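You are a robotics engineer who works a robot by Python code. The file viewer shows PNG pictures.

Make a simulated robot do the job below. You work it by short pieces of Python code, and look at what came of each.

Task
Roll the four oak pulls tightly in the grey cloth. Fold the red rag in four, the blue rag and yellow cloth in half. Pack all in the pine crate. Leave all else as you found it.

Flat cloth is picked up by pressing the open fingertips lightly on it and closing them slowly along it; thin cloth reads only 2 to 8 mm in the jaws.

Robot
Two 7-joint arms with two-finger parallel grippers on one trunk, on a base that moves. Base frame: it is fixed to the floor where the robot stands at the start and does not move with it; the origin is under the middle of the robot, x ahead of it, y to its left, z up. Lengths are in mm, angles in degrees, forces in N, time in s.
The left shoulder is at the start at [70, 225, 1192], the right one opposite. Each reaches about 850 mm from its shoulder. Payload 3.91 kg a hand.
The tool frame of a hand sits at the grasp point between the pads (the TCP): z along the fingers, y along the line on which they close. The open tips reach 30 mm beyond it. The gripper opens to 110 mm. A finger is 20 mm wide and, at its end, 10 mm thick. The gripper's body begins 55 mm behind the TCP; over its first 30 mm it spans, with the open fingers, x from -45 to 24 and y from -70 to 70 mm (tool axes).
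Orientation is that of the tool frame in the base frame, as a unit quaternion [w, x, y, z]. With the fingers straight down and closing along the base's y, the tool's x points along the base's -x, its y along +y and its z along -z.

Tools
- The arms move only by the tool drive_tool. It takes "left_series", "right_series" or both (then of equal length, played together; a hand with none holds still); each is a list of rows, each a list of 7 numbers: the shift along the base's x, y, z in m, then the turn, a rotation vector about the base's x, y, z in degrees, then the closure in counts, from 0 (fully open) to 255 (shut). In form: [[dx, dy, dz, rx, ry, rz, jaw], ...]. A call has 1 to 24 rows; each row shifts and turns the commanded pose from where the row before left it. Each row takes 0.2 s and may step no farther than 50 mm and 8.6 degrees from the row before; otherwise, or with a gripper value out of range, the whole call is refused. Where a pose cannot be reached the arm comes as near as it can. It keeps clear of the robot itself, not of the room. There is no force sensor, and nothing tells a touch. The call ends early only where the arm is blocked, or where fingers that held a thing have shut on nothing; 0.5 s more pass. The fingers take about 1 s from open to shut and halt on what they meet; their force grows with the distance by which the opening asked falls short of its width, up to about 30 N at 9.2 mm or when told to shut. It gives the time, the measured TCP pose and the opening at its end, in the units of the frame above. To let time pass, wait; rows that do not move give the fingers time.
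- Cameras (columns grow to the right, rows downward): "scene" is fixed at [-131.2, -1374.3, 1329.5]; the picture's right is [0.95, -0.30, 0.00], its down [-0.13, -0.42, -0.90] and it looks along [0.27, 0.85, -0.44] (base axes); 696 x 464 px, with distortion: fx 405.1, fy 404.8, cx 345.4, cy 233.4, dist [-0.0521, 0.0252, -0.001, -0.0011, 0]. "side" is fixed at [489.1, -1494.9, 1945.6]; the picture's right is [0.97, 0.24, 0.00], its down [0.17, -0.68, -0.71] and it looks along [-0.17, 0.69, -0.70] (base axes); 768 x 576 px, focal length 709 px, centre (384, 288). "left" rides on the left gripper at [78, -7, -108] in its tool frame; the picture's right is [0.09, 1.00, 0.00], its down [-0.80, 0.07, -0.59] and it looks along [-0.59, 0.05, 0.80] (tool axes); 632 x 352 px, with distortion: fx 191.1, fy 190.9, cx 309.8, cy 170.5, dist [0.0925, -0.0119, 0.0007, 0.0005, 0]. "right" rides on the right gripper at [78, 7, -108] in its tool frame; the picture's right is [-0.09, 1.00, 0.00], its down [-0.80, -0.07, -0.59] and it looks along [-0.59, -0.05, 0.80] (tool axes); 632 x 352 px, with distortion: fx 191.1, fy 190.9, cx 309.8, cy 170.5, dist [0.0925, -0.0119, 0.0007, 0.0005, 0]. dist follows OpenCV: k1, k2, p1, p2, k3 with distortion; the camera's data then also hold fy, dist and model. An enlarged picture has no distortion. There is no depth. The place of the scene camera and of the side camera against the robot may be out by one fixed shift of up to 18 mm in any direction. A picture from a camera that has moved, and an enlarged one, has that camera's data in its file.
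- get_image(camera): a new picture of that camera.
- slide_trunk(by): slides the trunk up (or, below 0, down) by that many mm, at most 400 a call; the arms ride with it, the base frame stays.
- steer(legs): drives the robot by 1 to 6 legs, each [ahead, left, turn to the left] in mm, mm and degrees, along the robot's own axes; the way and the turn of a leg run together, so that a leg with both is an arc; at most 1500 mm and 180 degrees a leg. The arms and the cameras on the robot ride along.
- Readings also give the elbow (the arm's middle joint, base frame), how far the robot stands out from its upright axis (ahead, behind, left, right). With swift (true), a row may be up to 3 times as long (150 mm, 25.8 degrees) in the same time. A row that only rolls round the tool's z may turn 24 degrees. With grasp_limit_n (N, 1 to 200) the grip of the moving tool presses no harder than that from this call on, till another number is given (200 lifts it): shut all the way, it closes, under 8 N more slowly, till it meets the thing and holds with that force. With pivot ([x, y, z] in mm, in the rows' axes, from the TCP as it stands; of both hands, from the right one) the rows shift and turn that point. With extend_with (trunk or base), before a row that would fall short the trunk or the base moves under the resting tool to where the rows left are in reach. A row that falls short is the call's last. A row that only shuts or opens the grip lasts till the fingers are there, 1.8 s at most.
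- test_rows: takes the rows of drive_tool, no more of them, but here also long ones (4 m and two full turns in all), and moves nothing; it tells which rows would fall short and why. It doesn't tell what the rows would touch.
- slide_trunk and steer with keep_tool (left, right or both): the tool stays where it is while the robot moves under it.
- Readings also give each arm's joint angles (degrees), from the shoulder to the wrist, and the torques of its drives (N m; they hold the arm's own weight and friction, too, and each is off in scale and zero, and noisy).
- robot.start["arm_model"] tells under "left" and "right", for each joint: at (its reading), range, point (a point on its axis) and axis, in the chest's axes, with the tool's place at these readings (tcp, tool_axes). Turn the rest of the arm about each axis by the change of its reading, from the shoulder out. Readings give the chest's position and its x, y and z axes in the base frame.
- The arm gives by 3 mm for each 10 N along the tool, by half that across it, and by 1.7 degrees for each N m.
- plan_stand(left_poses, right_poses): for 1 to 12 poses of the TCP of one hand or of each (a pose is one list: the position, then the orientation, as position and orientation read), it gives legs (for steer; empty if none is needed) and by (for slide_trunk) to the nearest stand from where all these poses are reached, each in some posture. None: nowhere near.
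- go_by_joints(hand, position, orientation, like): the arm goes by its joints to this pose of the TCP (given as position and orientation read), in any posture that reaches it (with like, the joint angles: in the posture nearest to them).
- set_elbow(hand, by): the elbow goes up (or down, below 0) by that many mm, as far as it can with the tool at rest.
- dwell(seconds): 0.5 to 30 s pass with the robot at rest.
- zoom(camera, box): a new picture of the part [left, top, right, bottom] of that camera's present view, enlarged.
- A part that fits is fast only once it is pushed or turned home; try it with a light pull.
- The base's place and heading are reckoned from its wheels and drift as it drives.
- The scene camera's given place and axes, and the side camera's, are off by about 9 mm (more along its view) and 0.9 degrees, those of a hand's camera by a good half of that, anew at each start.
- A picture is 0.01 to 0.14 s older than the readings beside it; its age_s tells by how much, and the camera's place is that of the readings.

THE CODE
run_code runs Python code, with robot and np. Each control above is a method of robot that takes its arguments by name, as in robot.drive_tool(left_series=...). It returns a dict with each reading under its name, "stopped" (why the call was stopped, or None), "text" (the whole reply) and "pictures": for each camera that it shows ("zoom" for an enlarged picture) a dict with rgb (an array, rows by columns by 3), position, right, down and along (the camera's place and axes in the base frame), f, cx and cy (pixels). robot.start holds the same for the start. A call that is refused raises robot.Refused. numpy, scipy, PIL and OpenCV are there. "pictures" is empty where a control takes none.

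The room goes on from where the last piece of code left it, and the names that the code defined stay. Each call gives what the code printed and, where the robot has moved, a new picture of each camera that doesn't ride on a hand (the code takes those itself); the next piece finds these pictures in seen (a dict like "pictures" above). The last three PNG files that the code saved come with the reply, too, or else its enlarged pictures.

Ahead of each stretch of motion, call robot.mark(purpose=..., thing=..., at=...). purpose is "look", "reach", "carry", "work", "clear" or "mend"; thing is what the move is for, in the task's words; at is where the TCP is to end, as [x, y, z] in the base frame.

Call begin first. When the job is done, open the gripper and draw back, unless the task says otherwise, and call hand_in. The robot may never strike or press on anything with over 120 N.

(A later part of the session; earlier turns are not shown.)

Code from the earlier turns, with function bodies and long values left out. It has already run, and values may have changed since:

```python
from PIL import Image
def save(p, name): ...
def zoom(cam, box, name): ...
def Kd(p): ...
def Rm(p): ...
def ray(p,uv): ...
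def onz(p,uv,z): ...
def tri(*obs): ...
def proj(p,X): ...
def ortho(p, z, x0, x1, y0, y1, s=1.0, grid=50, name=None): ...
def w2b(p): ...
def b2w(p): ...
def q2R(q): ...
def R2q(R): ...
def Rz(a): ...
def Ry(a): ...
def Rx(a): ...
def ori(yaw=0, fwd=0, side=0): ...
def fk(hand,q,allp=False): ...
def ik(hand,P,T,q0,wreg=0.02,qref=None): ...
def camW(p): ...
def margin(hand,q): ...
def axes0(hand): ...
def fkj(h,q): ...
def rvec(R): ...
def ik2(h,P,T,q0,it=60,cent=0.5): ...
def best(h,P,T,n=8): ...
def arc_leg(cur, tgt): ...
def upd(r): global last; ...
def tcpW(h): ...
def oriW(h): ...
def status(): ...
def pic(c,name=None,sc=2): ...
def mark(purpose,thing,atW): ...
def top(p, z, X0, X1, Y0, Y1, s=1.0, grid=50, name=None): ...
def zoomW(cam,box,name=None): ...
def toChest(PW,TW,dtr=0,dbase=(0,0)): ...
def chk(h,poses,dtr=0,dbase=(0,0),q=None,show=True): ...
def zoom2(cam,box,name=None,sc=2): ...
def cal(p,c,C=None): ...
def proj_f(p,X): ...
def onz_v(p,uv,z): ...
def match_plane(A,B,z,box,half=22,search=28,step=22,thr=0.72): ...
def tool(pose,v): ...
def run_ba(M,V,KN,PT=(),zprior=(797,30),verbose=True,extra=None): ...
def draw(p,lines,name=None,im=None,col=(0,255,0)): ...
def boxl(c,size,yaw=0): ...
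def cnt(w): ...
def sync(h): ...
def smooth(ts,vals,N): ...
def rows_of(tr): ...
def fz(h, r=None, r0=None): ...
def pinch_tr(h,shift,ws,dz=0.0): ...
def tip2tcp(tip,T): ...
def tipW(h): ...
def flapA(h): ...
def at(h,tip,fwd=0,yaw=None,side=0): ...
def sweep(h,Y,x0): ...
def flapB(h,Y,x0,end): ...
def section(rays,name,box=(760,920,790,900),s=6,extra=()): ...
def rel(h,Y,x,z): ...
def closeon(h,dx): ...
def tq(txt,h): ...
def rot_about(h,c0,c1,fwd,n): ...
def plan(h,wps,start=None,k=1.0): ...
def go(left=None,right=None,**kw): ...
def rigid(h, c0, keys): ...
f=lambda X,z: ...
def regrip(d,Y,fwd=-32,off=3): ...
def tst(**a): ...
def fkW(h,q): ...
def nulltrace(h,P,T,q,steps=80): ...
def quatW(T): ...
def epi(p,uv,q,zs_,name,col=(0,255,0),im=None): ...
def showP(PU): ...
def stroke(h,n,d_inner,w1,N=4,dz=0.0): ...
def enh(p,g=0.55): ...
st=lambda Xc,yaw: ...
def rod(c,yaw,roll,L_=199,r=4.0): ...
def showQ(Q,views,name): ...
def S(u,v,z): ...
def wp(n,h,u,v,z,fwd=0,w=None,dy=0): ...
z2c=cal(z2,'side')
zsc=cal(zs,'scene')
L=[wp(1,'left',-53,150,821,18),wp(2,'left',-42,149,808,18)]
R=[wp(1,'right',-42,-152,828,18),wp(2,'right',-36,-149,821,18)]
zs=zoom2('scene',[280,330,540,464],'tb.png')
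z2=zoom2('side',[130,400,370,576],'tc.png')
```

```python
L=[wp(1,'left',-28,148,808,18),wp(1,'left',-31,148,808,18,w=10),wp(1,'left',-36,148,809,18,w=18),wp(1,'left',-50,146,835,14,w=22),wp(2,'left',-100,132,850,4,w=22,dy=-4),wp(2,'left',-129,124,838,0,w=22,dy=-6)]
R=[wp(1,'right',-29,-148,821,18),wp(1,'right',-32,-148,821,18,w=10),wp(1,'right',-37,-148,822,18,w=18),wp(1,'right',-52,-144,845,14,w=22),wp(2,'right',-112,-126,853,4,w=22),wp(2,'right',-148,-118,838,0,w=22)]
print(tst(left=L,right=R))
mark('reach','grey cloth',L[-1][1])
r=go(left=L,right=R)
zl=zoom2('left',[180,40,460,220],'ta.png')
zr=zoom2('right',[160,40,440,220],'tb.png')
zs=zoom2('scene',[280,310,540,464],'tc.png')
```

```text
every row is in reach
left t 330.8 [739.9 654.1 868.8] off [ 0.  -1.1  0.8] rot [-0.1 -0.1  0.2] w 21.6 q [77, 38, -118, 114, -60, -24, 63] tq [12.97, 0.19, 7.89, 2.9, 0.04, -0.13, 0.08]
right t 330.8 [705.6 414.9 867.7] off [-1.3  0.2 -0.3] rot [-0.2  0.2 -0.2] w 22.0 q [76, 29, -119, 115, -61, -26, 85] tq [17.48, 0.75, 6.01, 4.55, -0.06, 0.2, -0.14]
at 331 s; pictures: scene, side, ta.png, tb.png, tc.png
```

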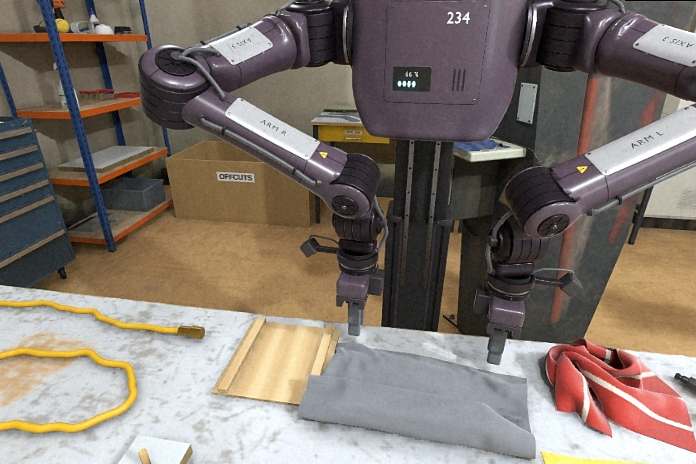

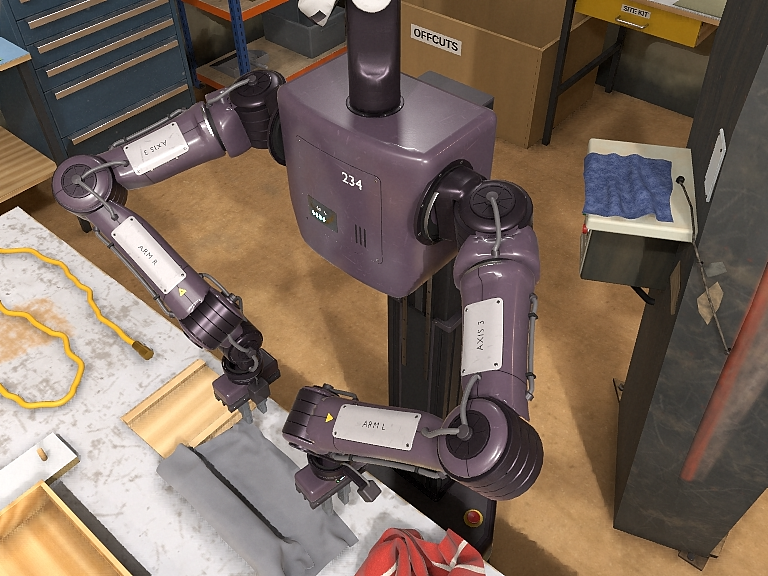

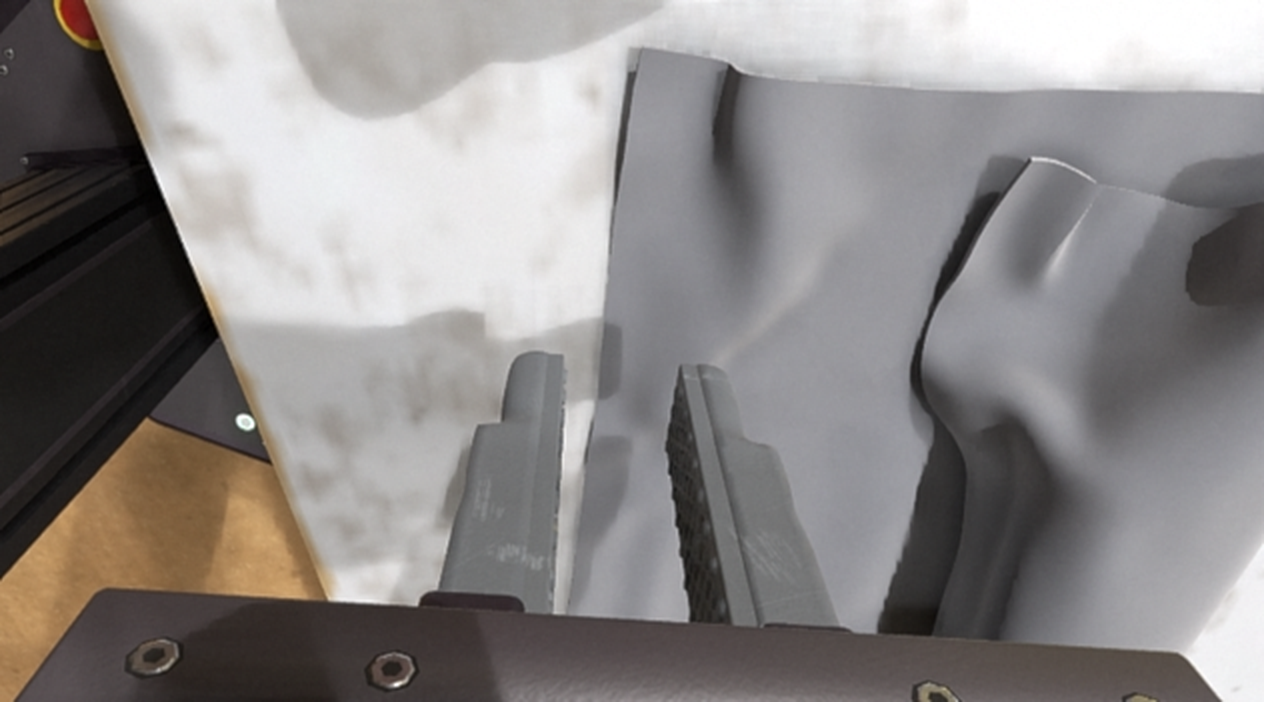

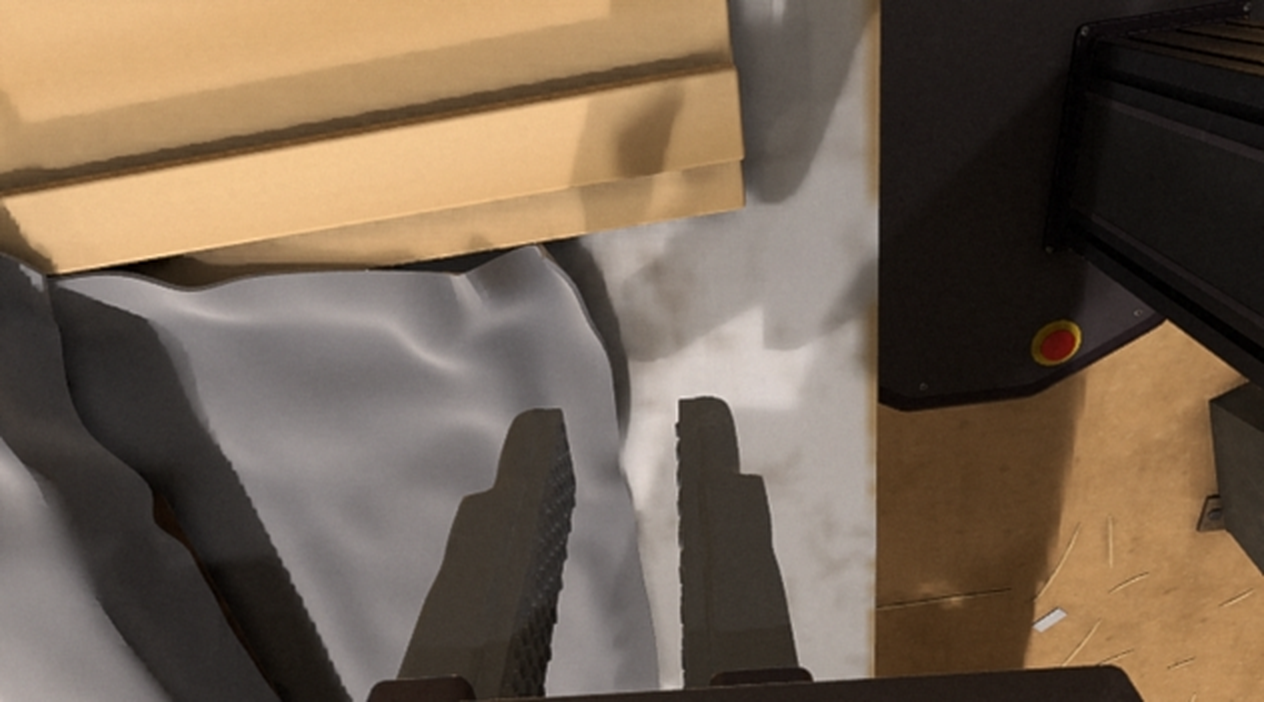

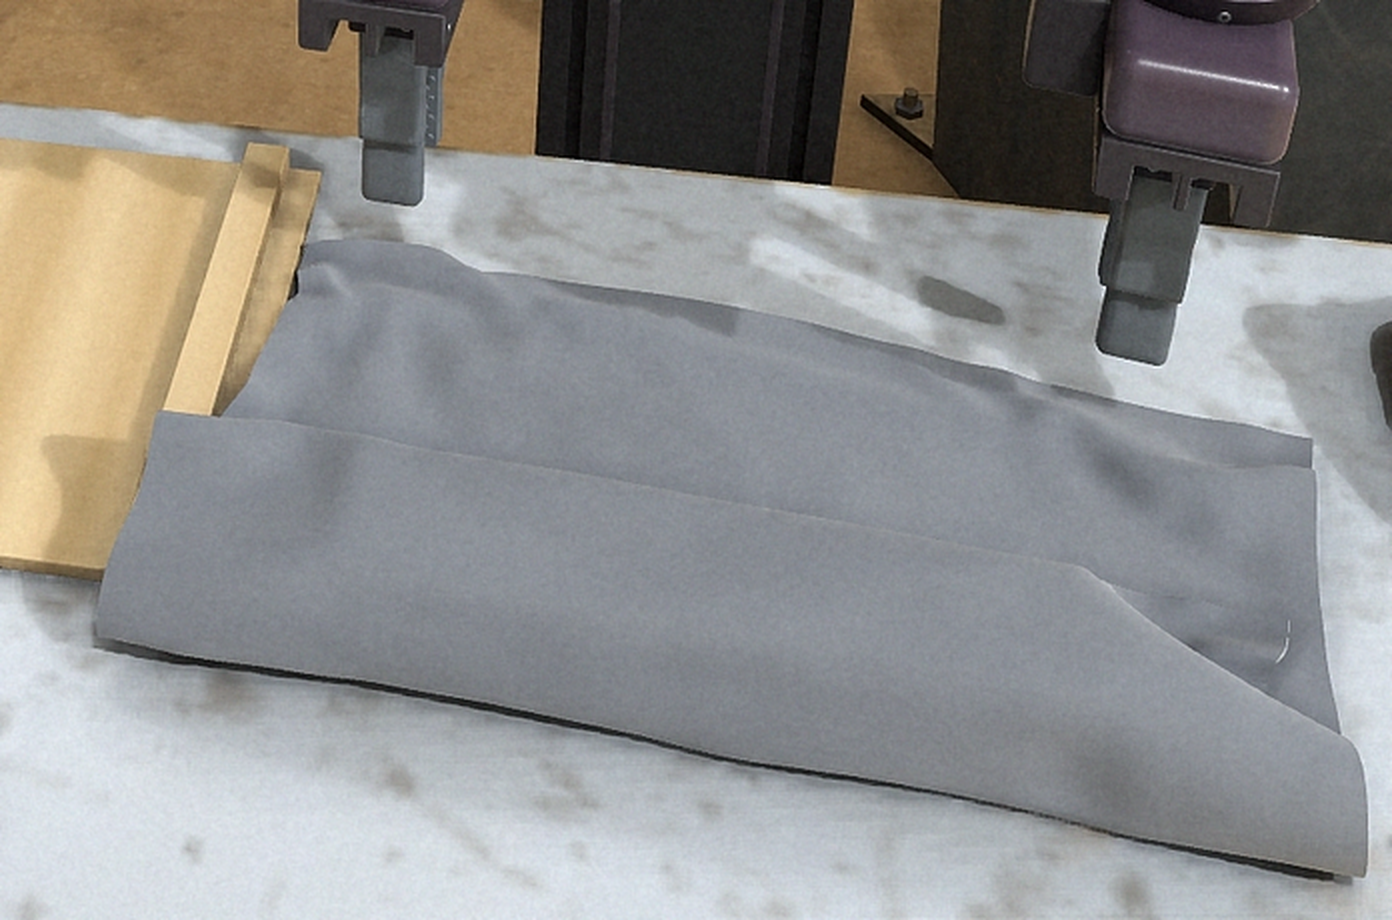

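```python
zlc=cal(zl,'left');zrc=cal(zr,'right');zsc=cal(zs,'scene')
a=top(zlc,802,700,880,580,730,s=4,grid=10,name=None)
b=top(zrc,802,680,860,360,510,s=4,grid=10,name=None)
Image.fromarray(np.hstack([a,np.clip(b*1.4,0,255).astype(np.uint8)])).save('ta.png')
print(tri((zrc,(608,365)),(zsc,(400,241))))
for uv in [(608,365),(618,430),(630,490)]:
    for z in [802,806,810]:
        X=onz(zrc,uv,z);print(uv,X.round(1),np.ravel(proj_f(zsc,X[None])).round())
z2=zoom2('side',[130,400,370,576],'tb.png')
```

```text
(array([709.97478694, 413.08371251, 805.40038111]), [1.2956650861353896, 1.2956650861354377])
(608, 365) [710.9 413.4 802. ] [397. 252.]
(608, 365) [710.4 411.5 806. ] [392. 242.]
(608, 365) [709.8 409.7 810. ] [387. 231.]
(618, 430) [711.7 431.9 802. ] [448. 260.]
(618, 430) [711.1 429.6 806. ] [442. 249.]
(618, 430) [710.6 427.3 810. ] [436. 238.]
(630, 490) [711.8 451.  802. ] [502. 266.]
(630, 490) [711.2 448.3 806. ] [495. 255.]
(630, 490) [710.6 445.6 810. ] [488. 244.]
at 331 s; pictures: ta.png, tb.png
```

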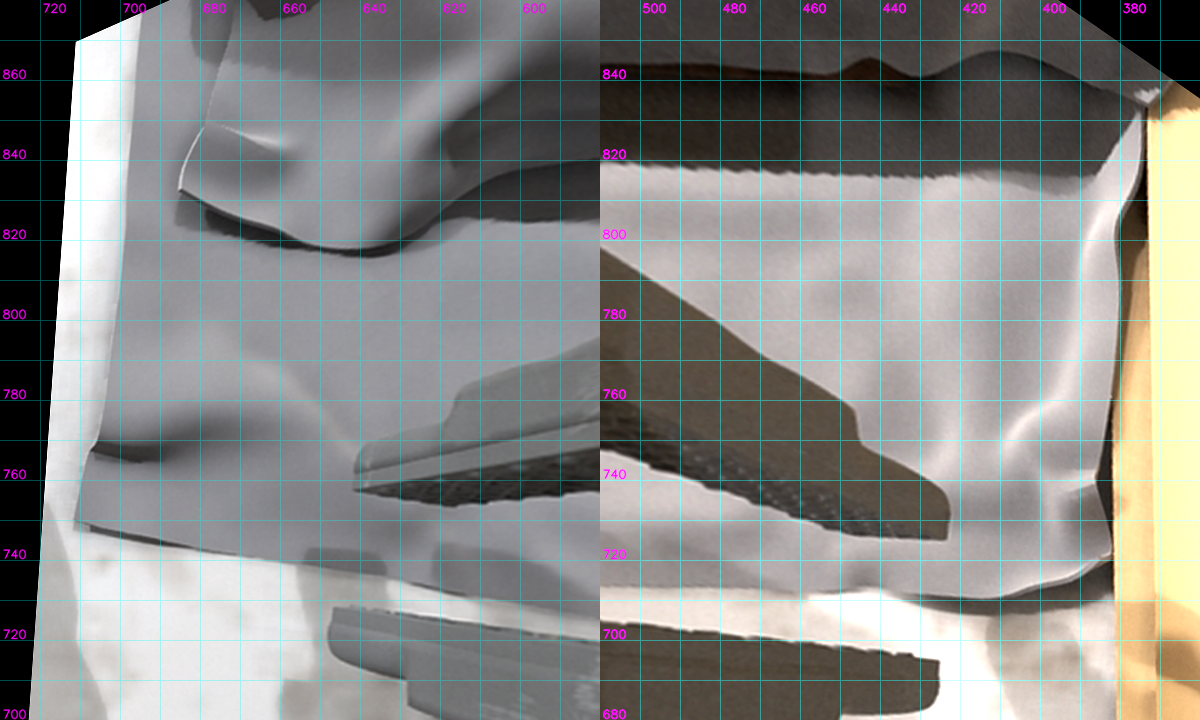

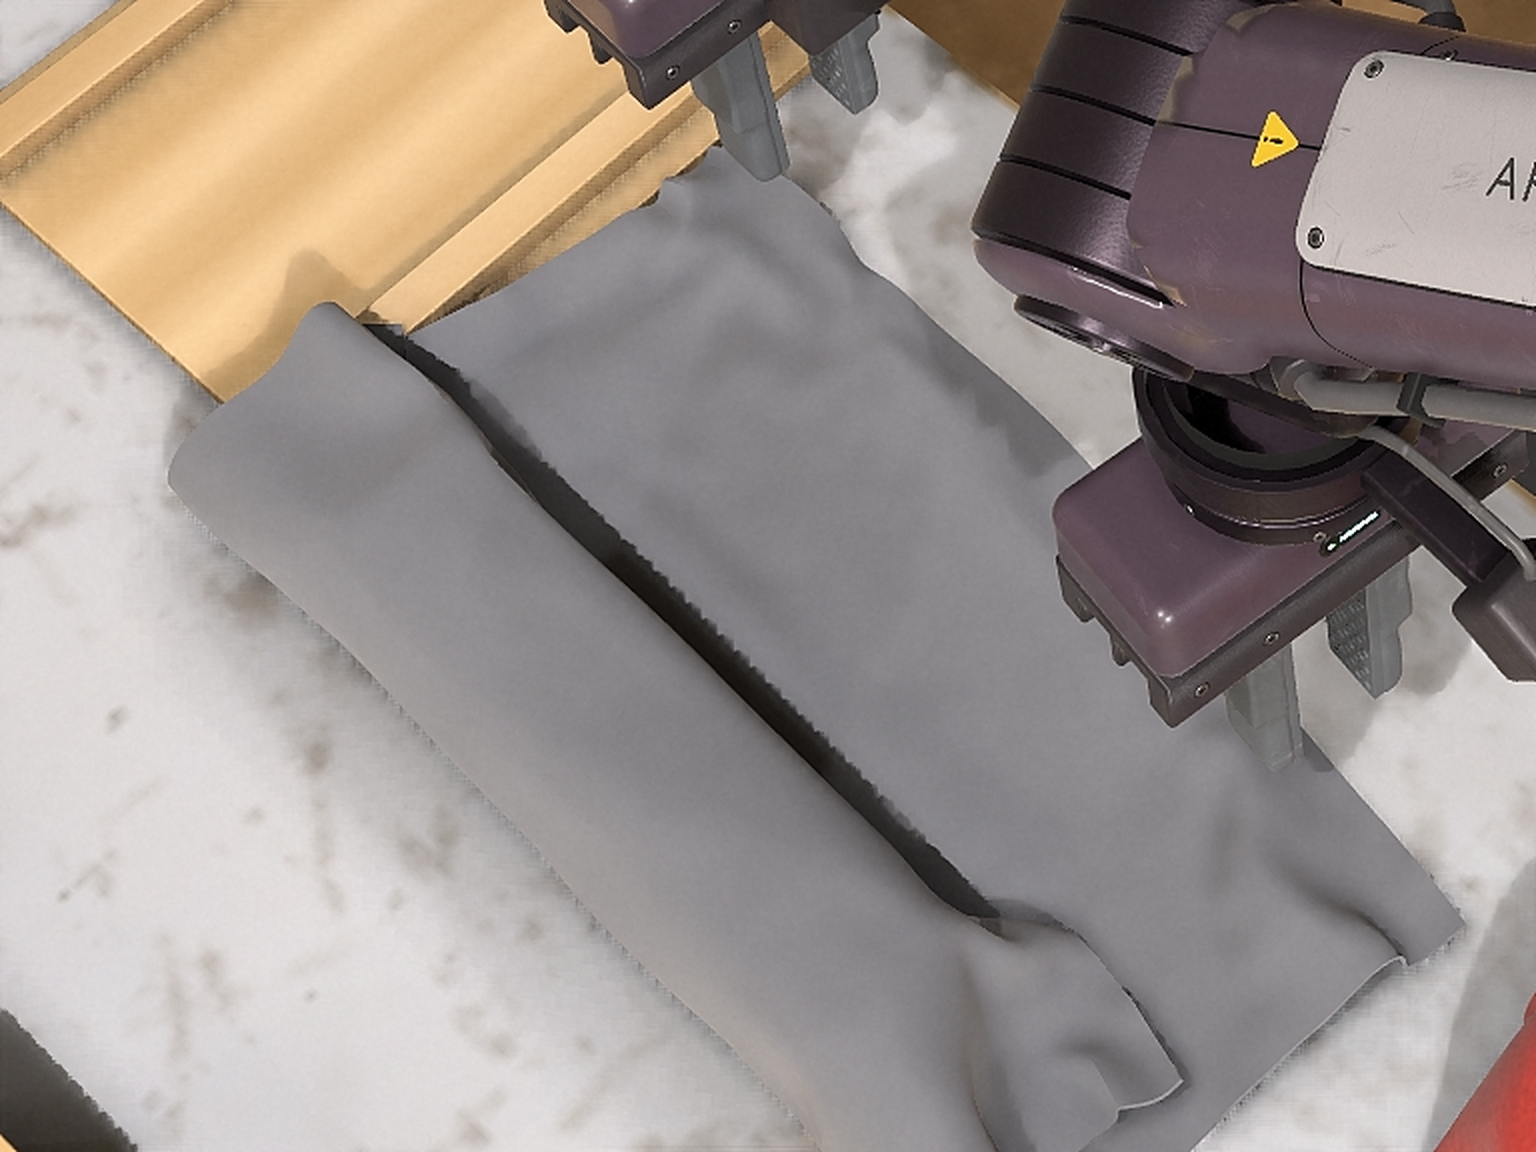

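```python
def nn(deg): return np.array([np.cos(np.radians(deg)),np.sin(np.radians(deg)),0])
PL=np.array([734.8,656.5,829.8]);PR=np.array([708.2,414,830.2])
mark('reach','grey cloth',PL)
l=plan('left',[(2,PL+[0,0,8],None,22),(2,PL,None,22)]);rr=plan('right',[(2,PR+[0,0,8],None,22),(2,PR,None,22)])
def add_pinch(tr,shift,ws,dz=0.0):
    P,T,w0=tr[-1]
    for i,w in enumerate(ws):
        f=(w0-max(w,3))/(w0-3);tr.append((P+np.array(shift,float)*f+[0,0,dz*min(1,(i+1)/2)],T,w))
    return tr
print(len(l),len(rr))
l=add_pinch(l,nn(-9.3)*9.5,[17,12,6,0.4,0.4]);rr=add_pinch(rr,nn(-3.3)*9.5,[17,12,6,0.4,0.4])
r=go(left={'tr':l},right={'tr':rr})
zl=zoom2('left',[240,85,400,205],'ta.png')
zr=zoom2('right',[230,85,390,205],'tb.png')
```

```text
5 5
left t 332.7 [744.5 653.5 832. ] off [ 0.3 -1.5  2.2] rot [ 0.1 -0.1 -0. ] w 0.4 q [72, 36, -119, 107, -55, -25, 59] tq [12.15, 0.98, 6.69, 2.56, 0.08, -0.11, 0.08]
right t 332.7 [715.5 413.9 831.6] off [-2.2  0.4  1.4] rot [-0.1  0.1  0.2] w 1.2 q [73, 28, -122, 108, -56, -26, 79] tq [15.13, 1.23, 4.15, 2.04, 0.17, -0.22, -0.1]
at 333 s; pictures: scene, side, ta.png, tb.png
```

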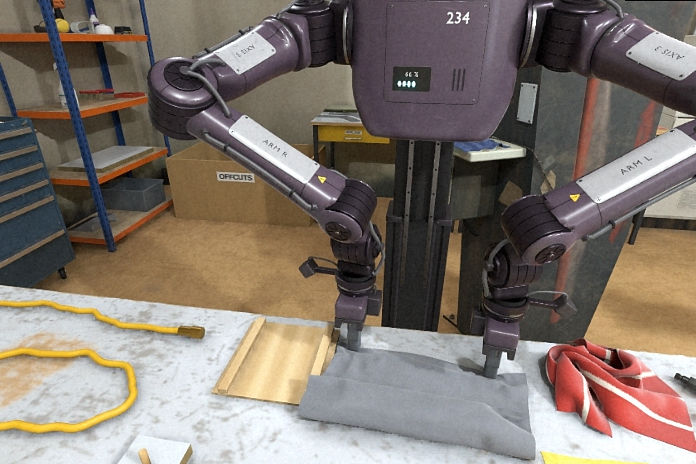

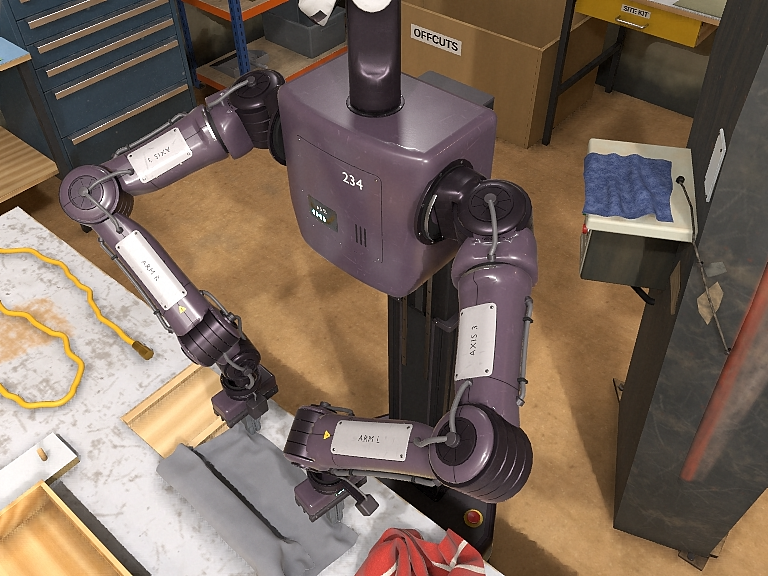

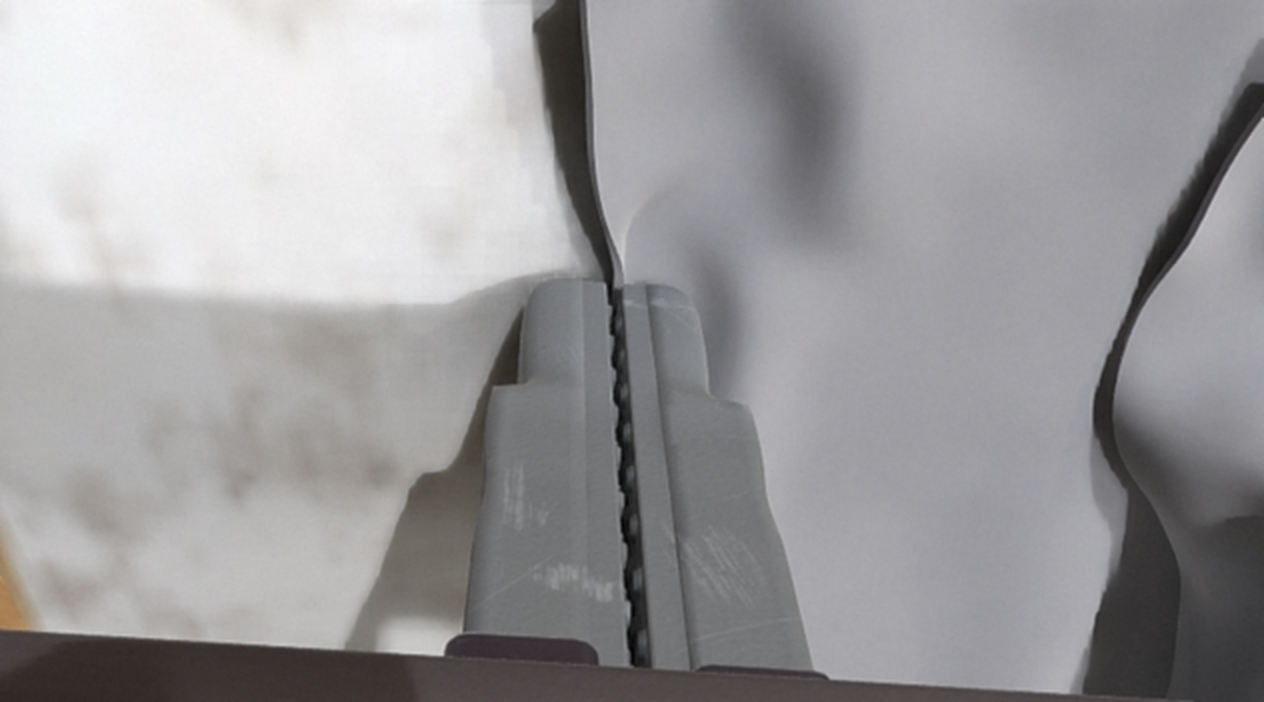

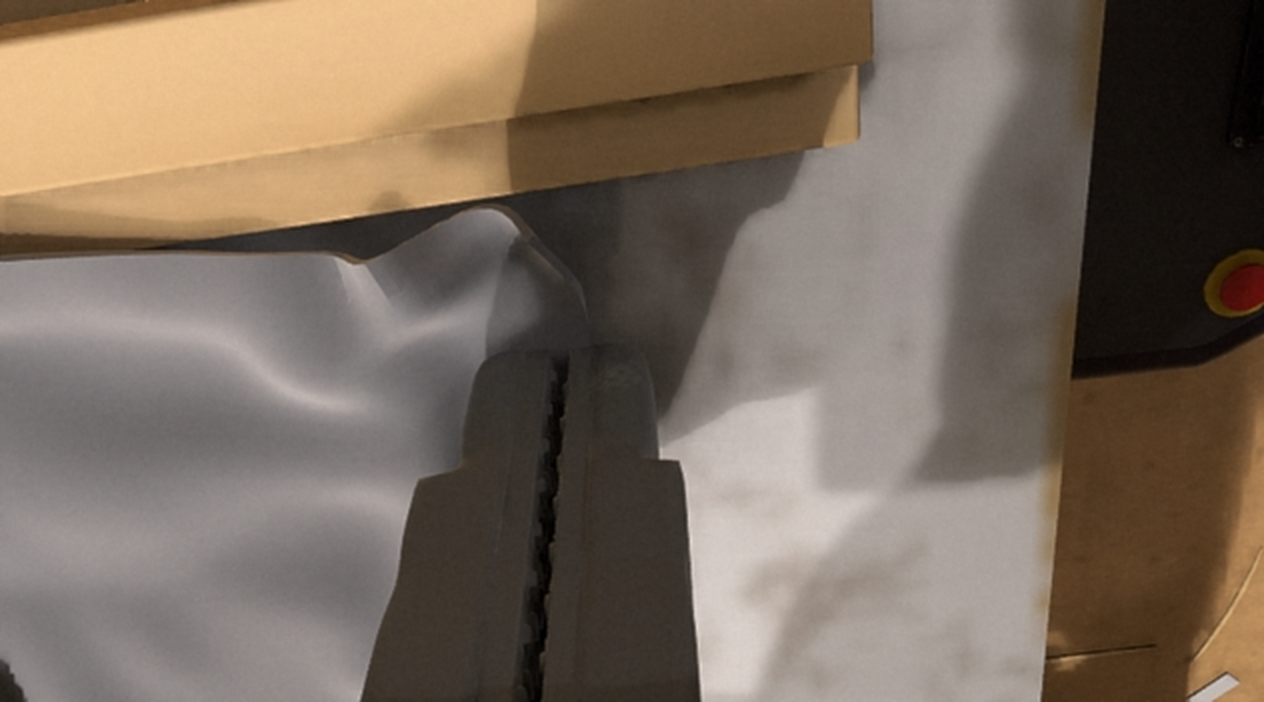

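```python
L=[wp(1,'left',-120,123,815,0,dy=-5),wp(1,'left',-106,123,843,0,dy=-3),wp(1,'left',-80,123,876,0,dy=-1),wp(1,'left',-45,123,893,0)]
R=[wp(1,'right',-134,-118,817,0),wp(1,'right',-118,-118,851,0),wp(1,'right',-87,-118,888,0),wp(1,'right',-48,-118,907,0)]
mark('work','grey cloth',L[-1][1])
r=go(left=L,right=R)
zl=zoom2('left',[180,40,460,220],'ta.png')
zr=zoom2('right',[160,40,440,220],'tb.png')
zs=zoom2('scene',[280,310,540,464],'tc.png')
```

```text
left t 334.5 [825.2 648.3 922.9] off [ 1.5 -1.1 -0.1] rot [-0.   0.   0.1] w 0.4 q [84, 36, -111, 105, -67, -11, 66] tq [15.4, 0.55, 8.98, 1.53, 0.01, -0.06, 0.07]
right t 334.5 [806.8 408.8 935.8] off [ 0.  -0.2 -1.2] rot [-0.2  0.2  0.1] w 0.8 q [88, 31, -113, 108, -67, -10, 79] tq [19.87, 0.14, 6.96, 2.05, 0.01, -0.07, 0.02]
at 338 s; pictures: scene, side, ta.png, tb.png, tc.png
```

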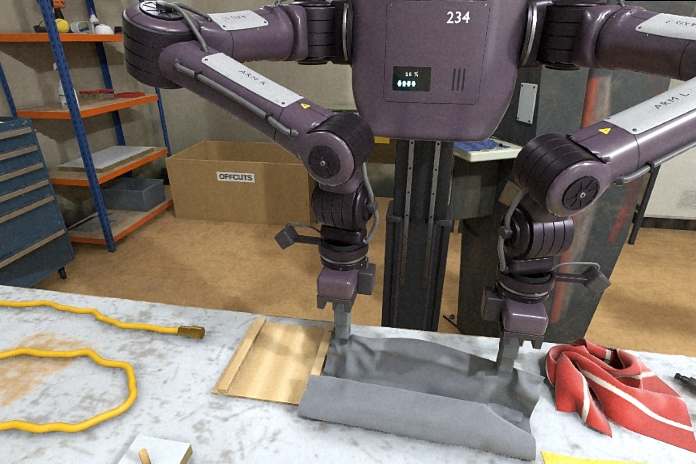

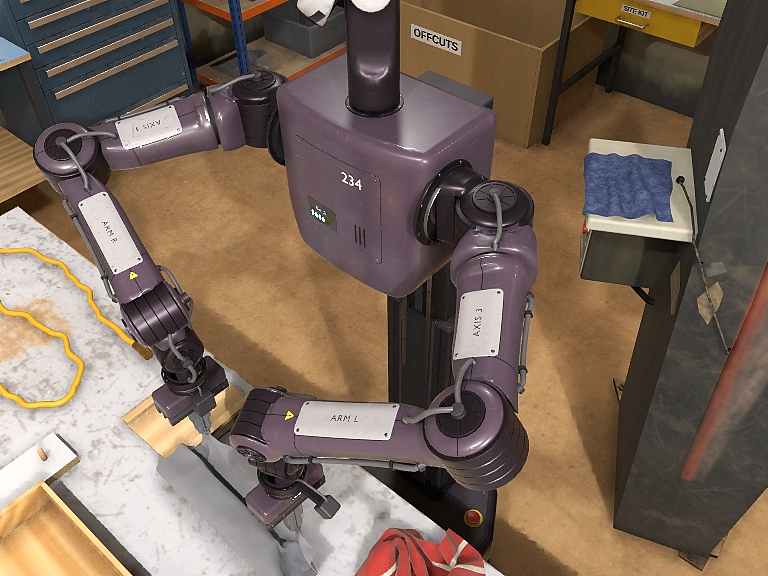

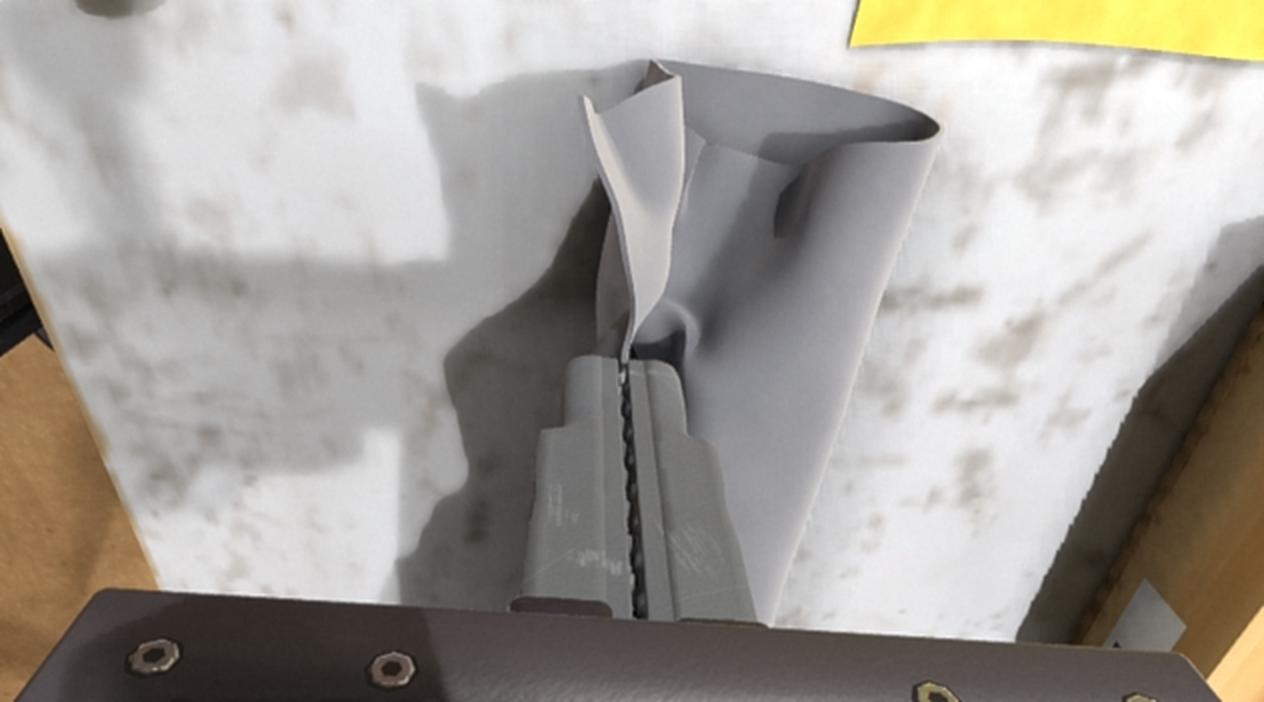

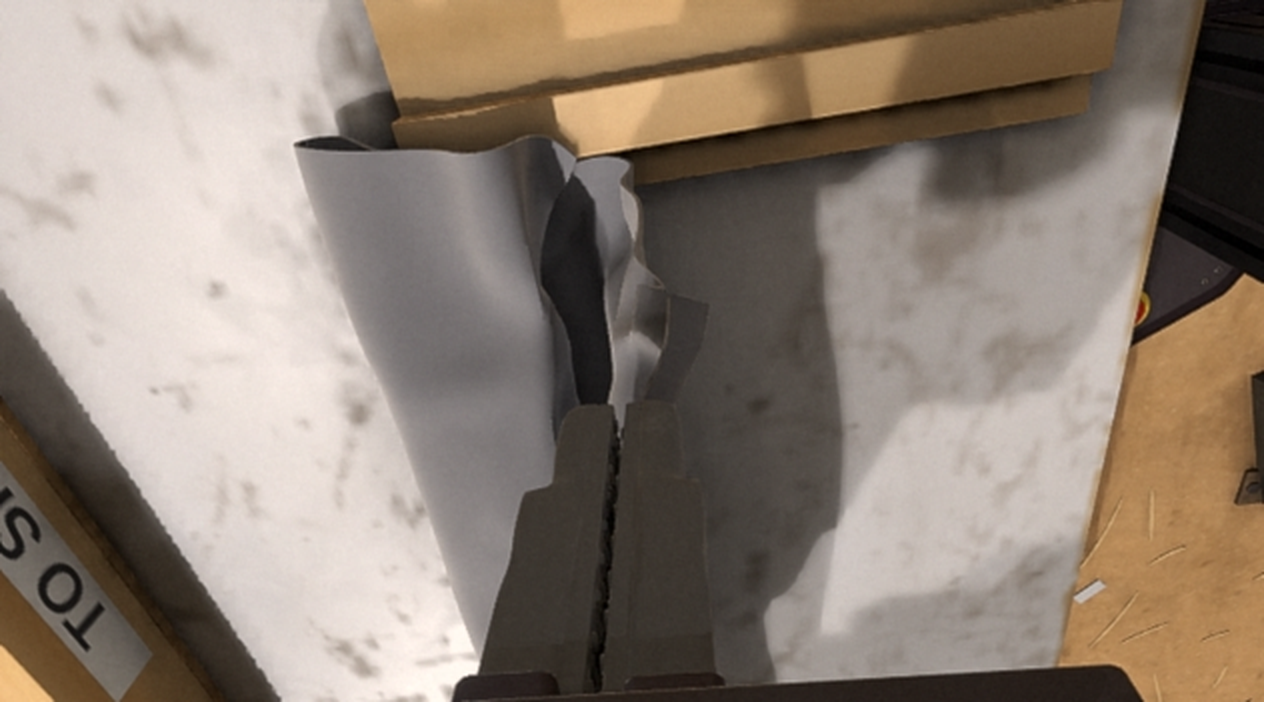

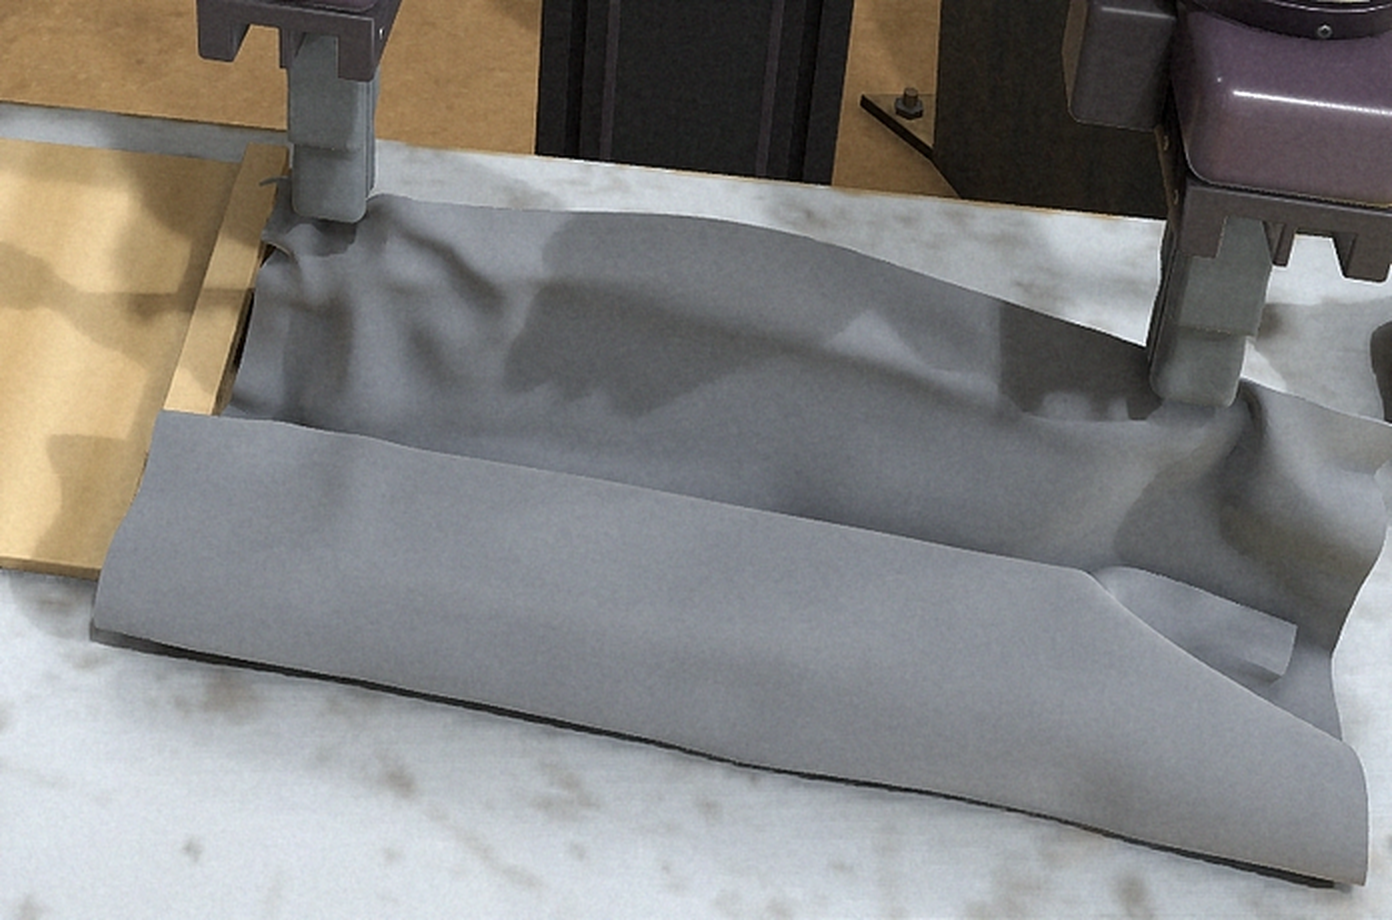

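```python
L=[wp(1,'left',-16,123,892,-3),wp(1,'left',7,123,883,-7),wp(1,'left',22,123,866,-11),wp(1,'left',29,123,849,-15)]
R=[wp(1,'right',-15,-118,905,-3),wp(1,'right',14,-118,894,-7),wp(1,'right',33,-118,873,-11),wp(1,'right',41,-118,849,-15)]
print(tst(left=L,right=R))
mark('work','grey cloth',L[-1][1])
r=go(left=L,right=R)
zl=zoom2('left',[180,40,460,220],'ta.png')
zr=zoom2('right',[160,40,440,220],'tb.png')
zs=zoom2('scene',[280,310,540,464],'tc.png')
```

```text
every row is in reach
left t 341.7 [906.7 644.3 877.8] off [ 1.4 -0.8 -0.2] rot [0.2 0.1 0. ] w 0.4 q [79, 16, -113, 62, -72, 13, 44] tq [19.76, 0.67, 8.27, 0.15, -0.38, 0.02, 0.03]
right t 341.7 [903.4 403.1 876.6] off [-0.  -0.8 -1.4] rot [ 0.  -0.1  0.2] w 0.8 q [80, 13, -116, 62, -70, 16, 53] tq [26.38, 0.57, 5.89, -0.32, -0.44, 0.27, -0.05]
at 342 s; pictures: scene, side, ta.png, tb.png, tc.png
```

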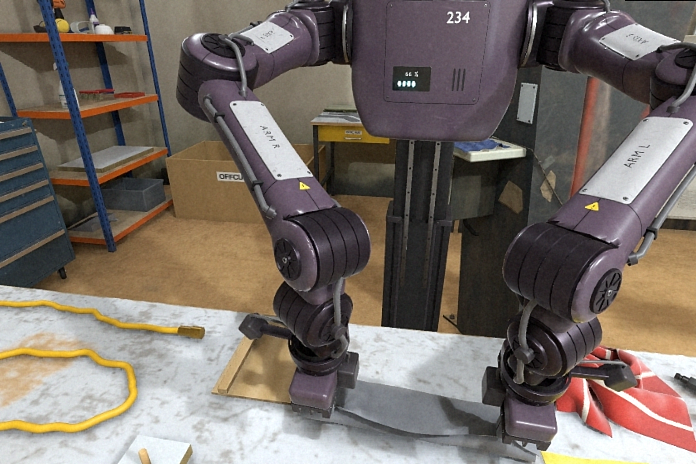

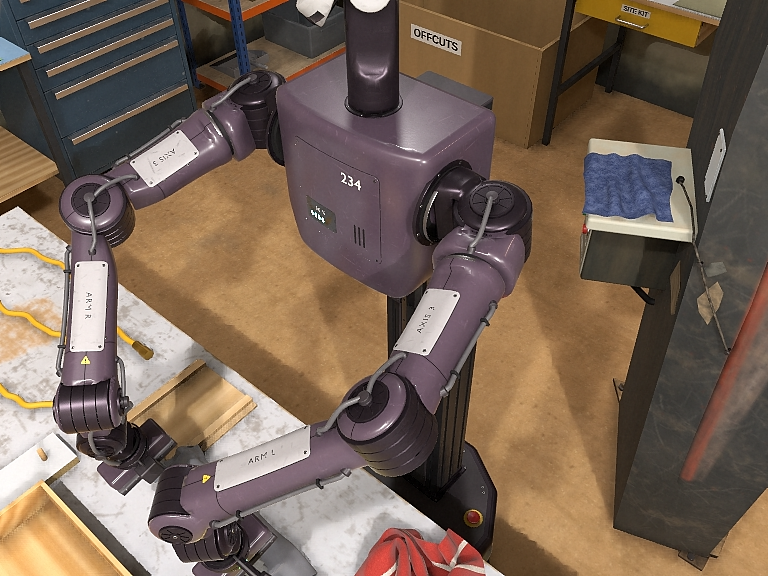

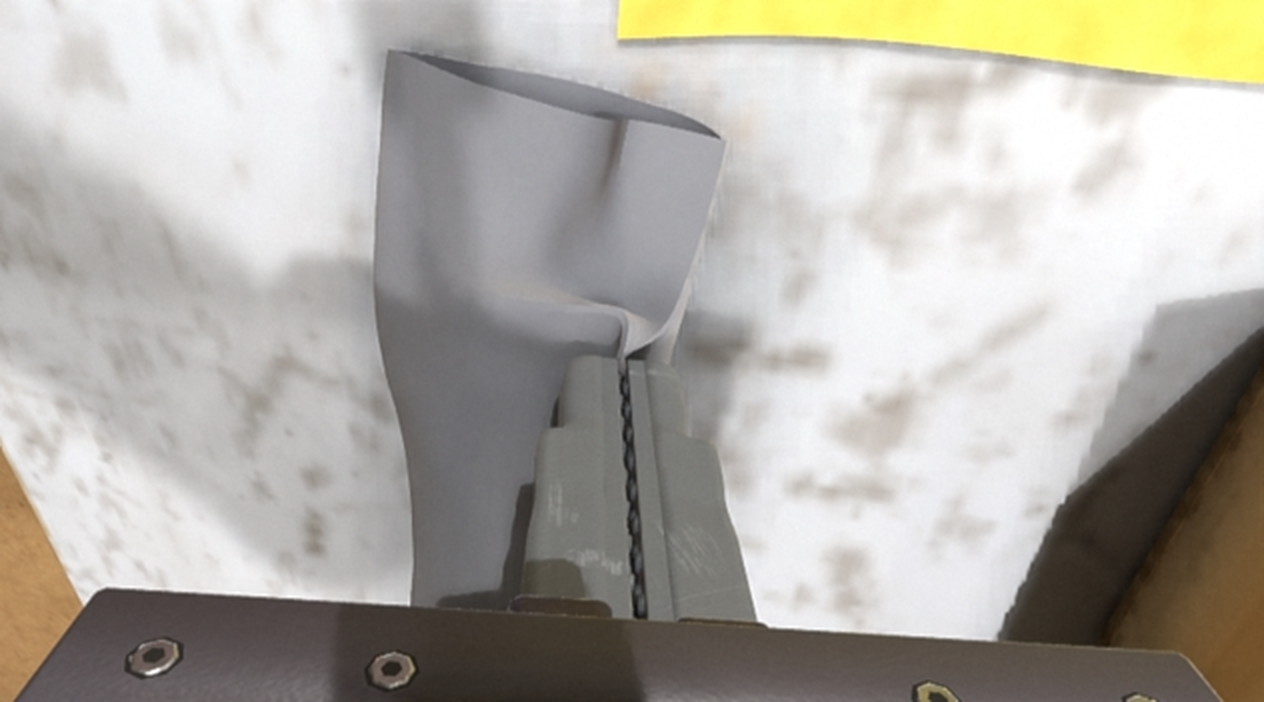

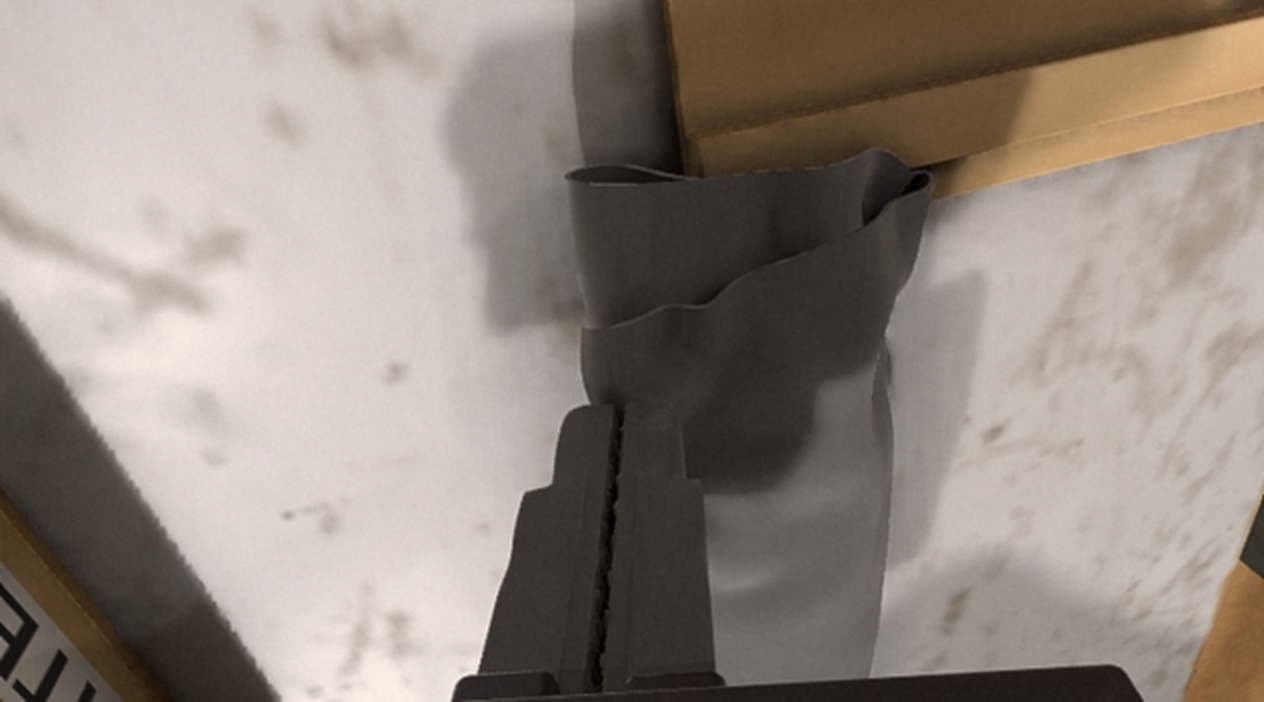

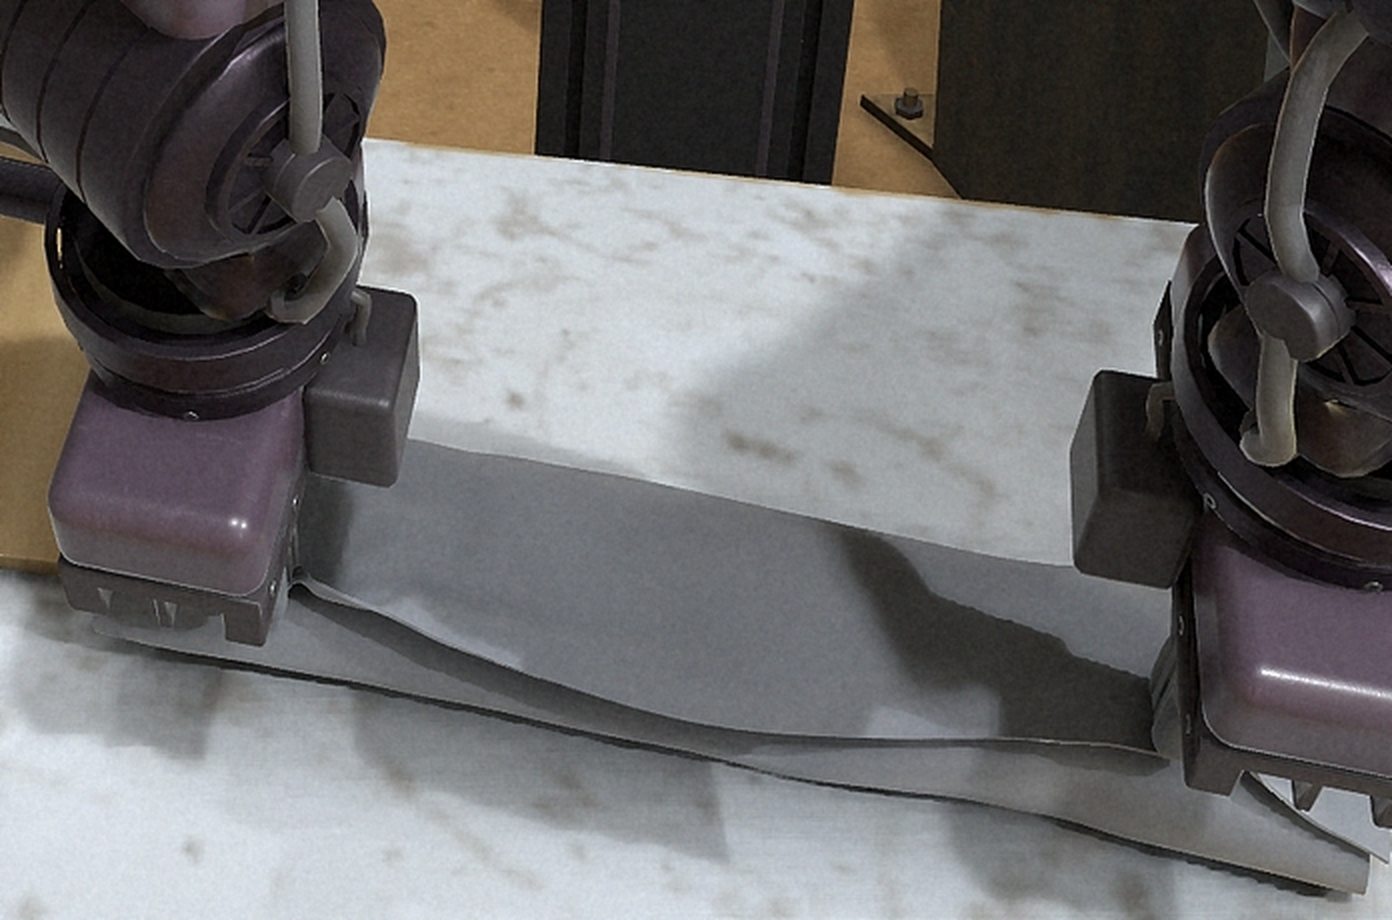

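```python
zsc=cal(zs,'scene');zlc=cal(zl,'left');zrc=cal(zr,'right')
a=top(zsc,802,760,940,340,720,s=3,grid=10,name='ta.png')
a=top(zlc,815,790,930,560,720,s=4,grid=10,name=None)
b=top(zrc,815,790,930,340,500,s=4,grid=10,name=None)
Image.fromarray(np.hstack([a,np.clip(b*1.4,0,255).astype(np.uint8)])).save('tb.png')
for uv in [(480,452),(690,492),(900,537),(1060,565)]:
    print(uv,onz(zsc,uv,843).round(1))
for uv in [(400,692),(760,772),(1000,808)]:
    print(uv,onz(zsc,uv,804).round(1))
```

```text
(480, 452) [837.9 457.2 843. ]
(690, 492) [842.3 517.6 843. ]
(900, 537) [848.3 575.4 843. ]
(1060, 565) [850.5 617.8 843. ]
(400, 692) [890.4 442.2 804. ]
(760, 772) [898.  540.4 804. ]
(1000, 808) [897.7 602.4 804. ]
at 342 s; pictures: ta.png, tb.png
```

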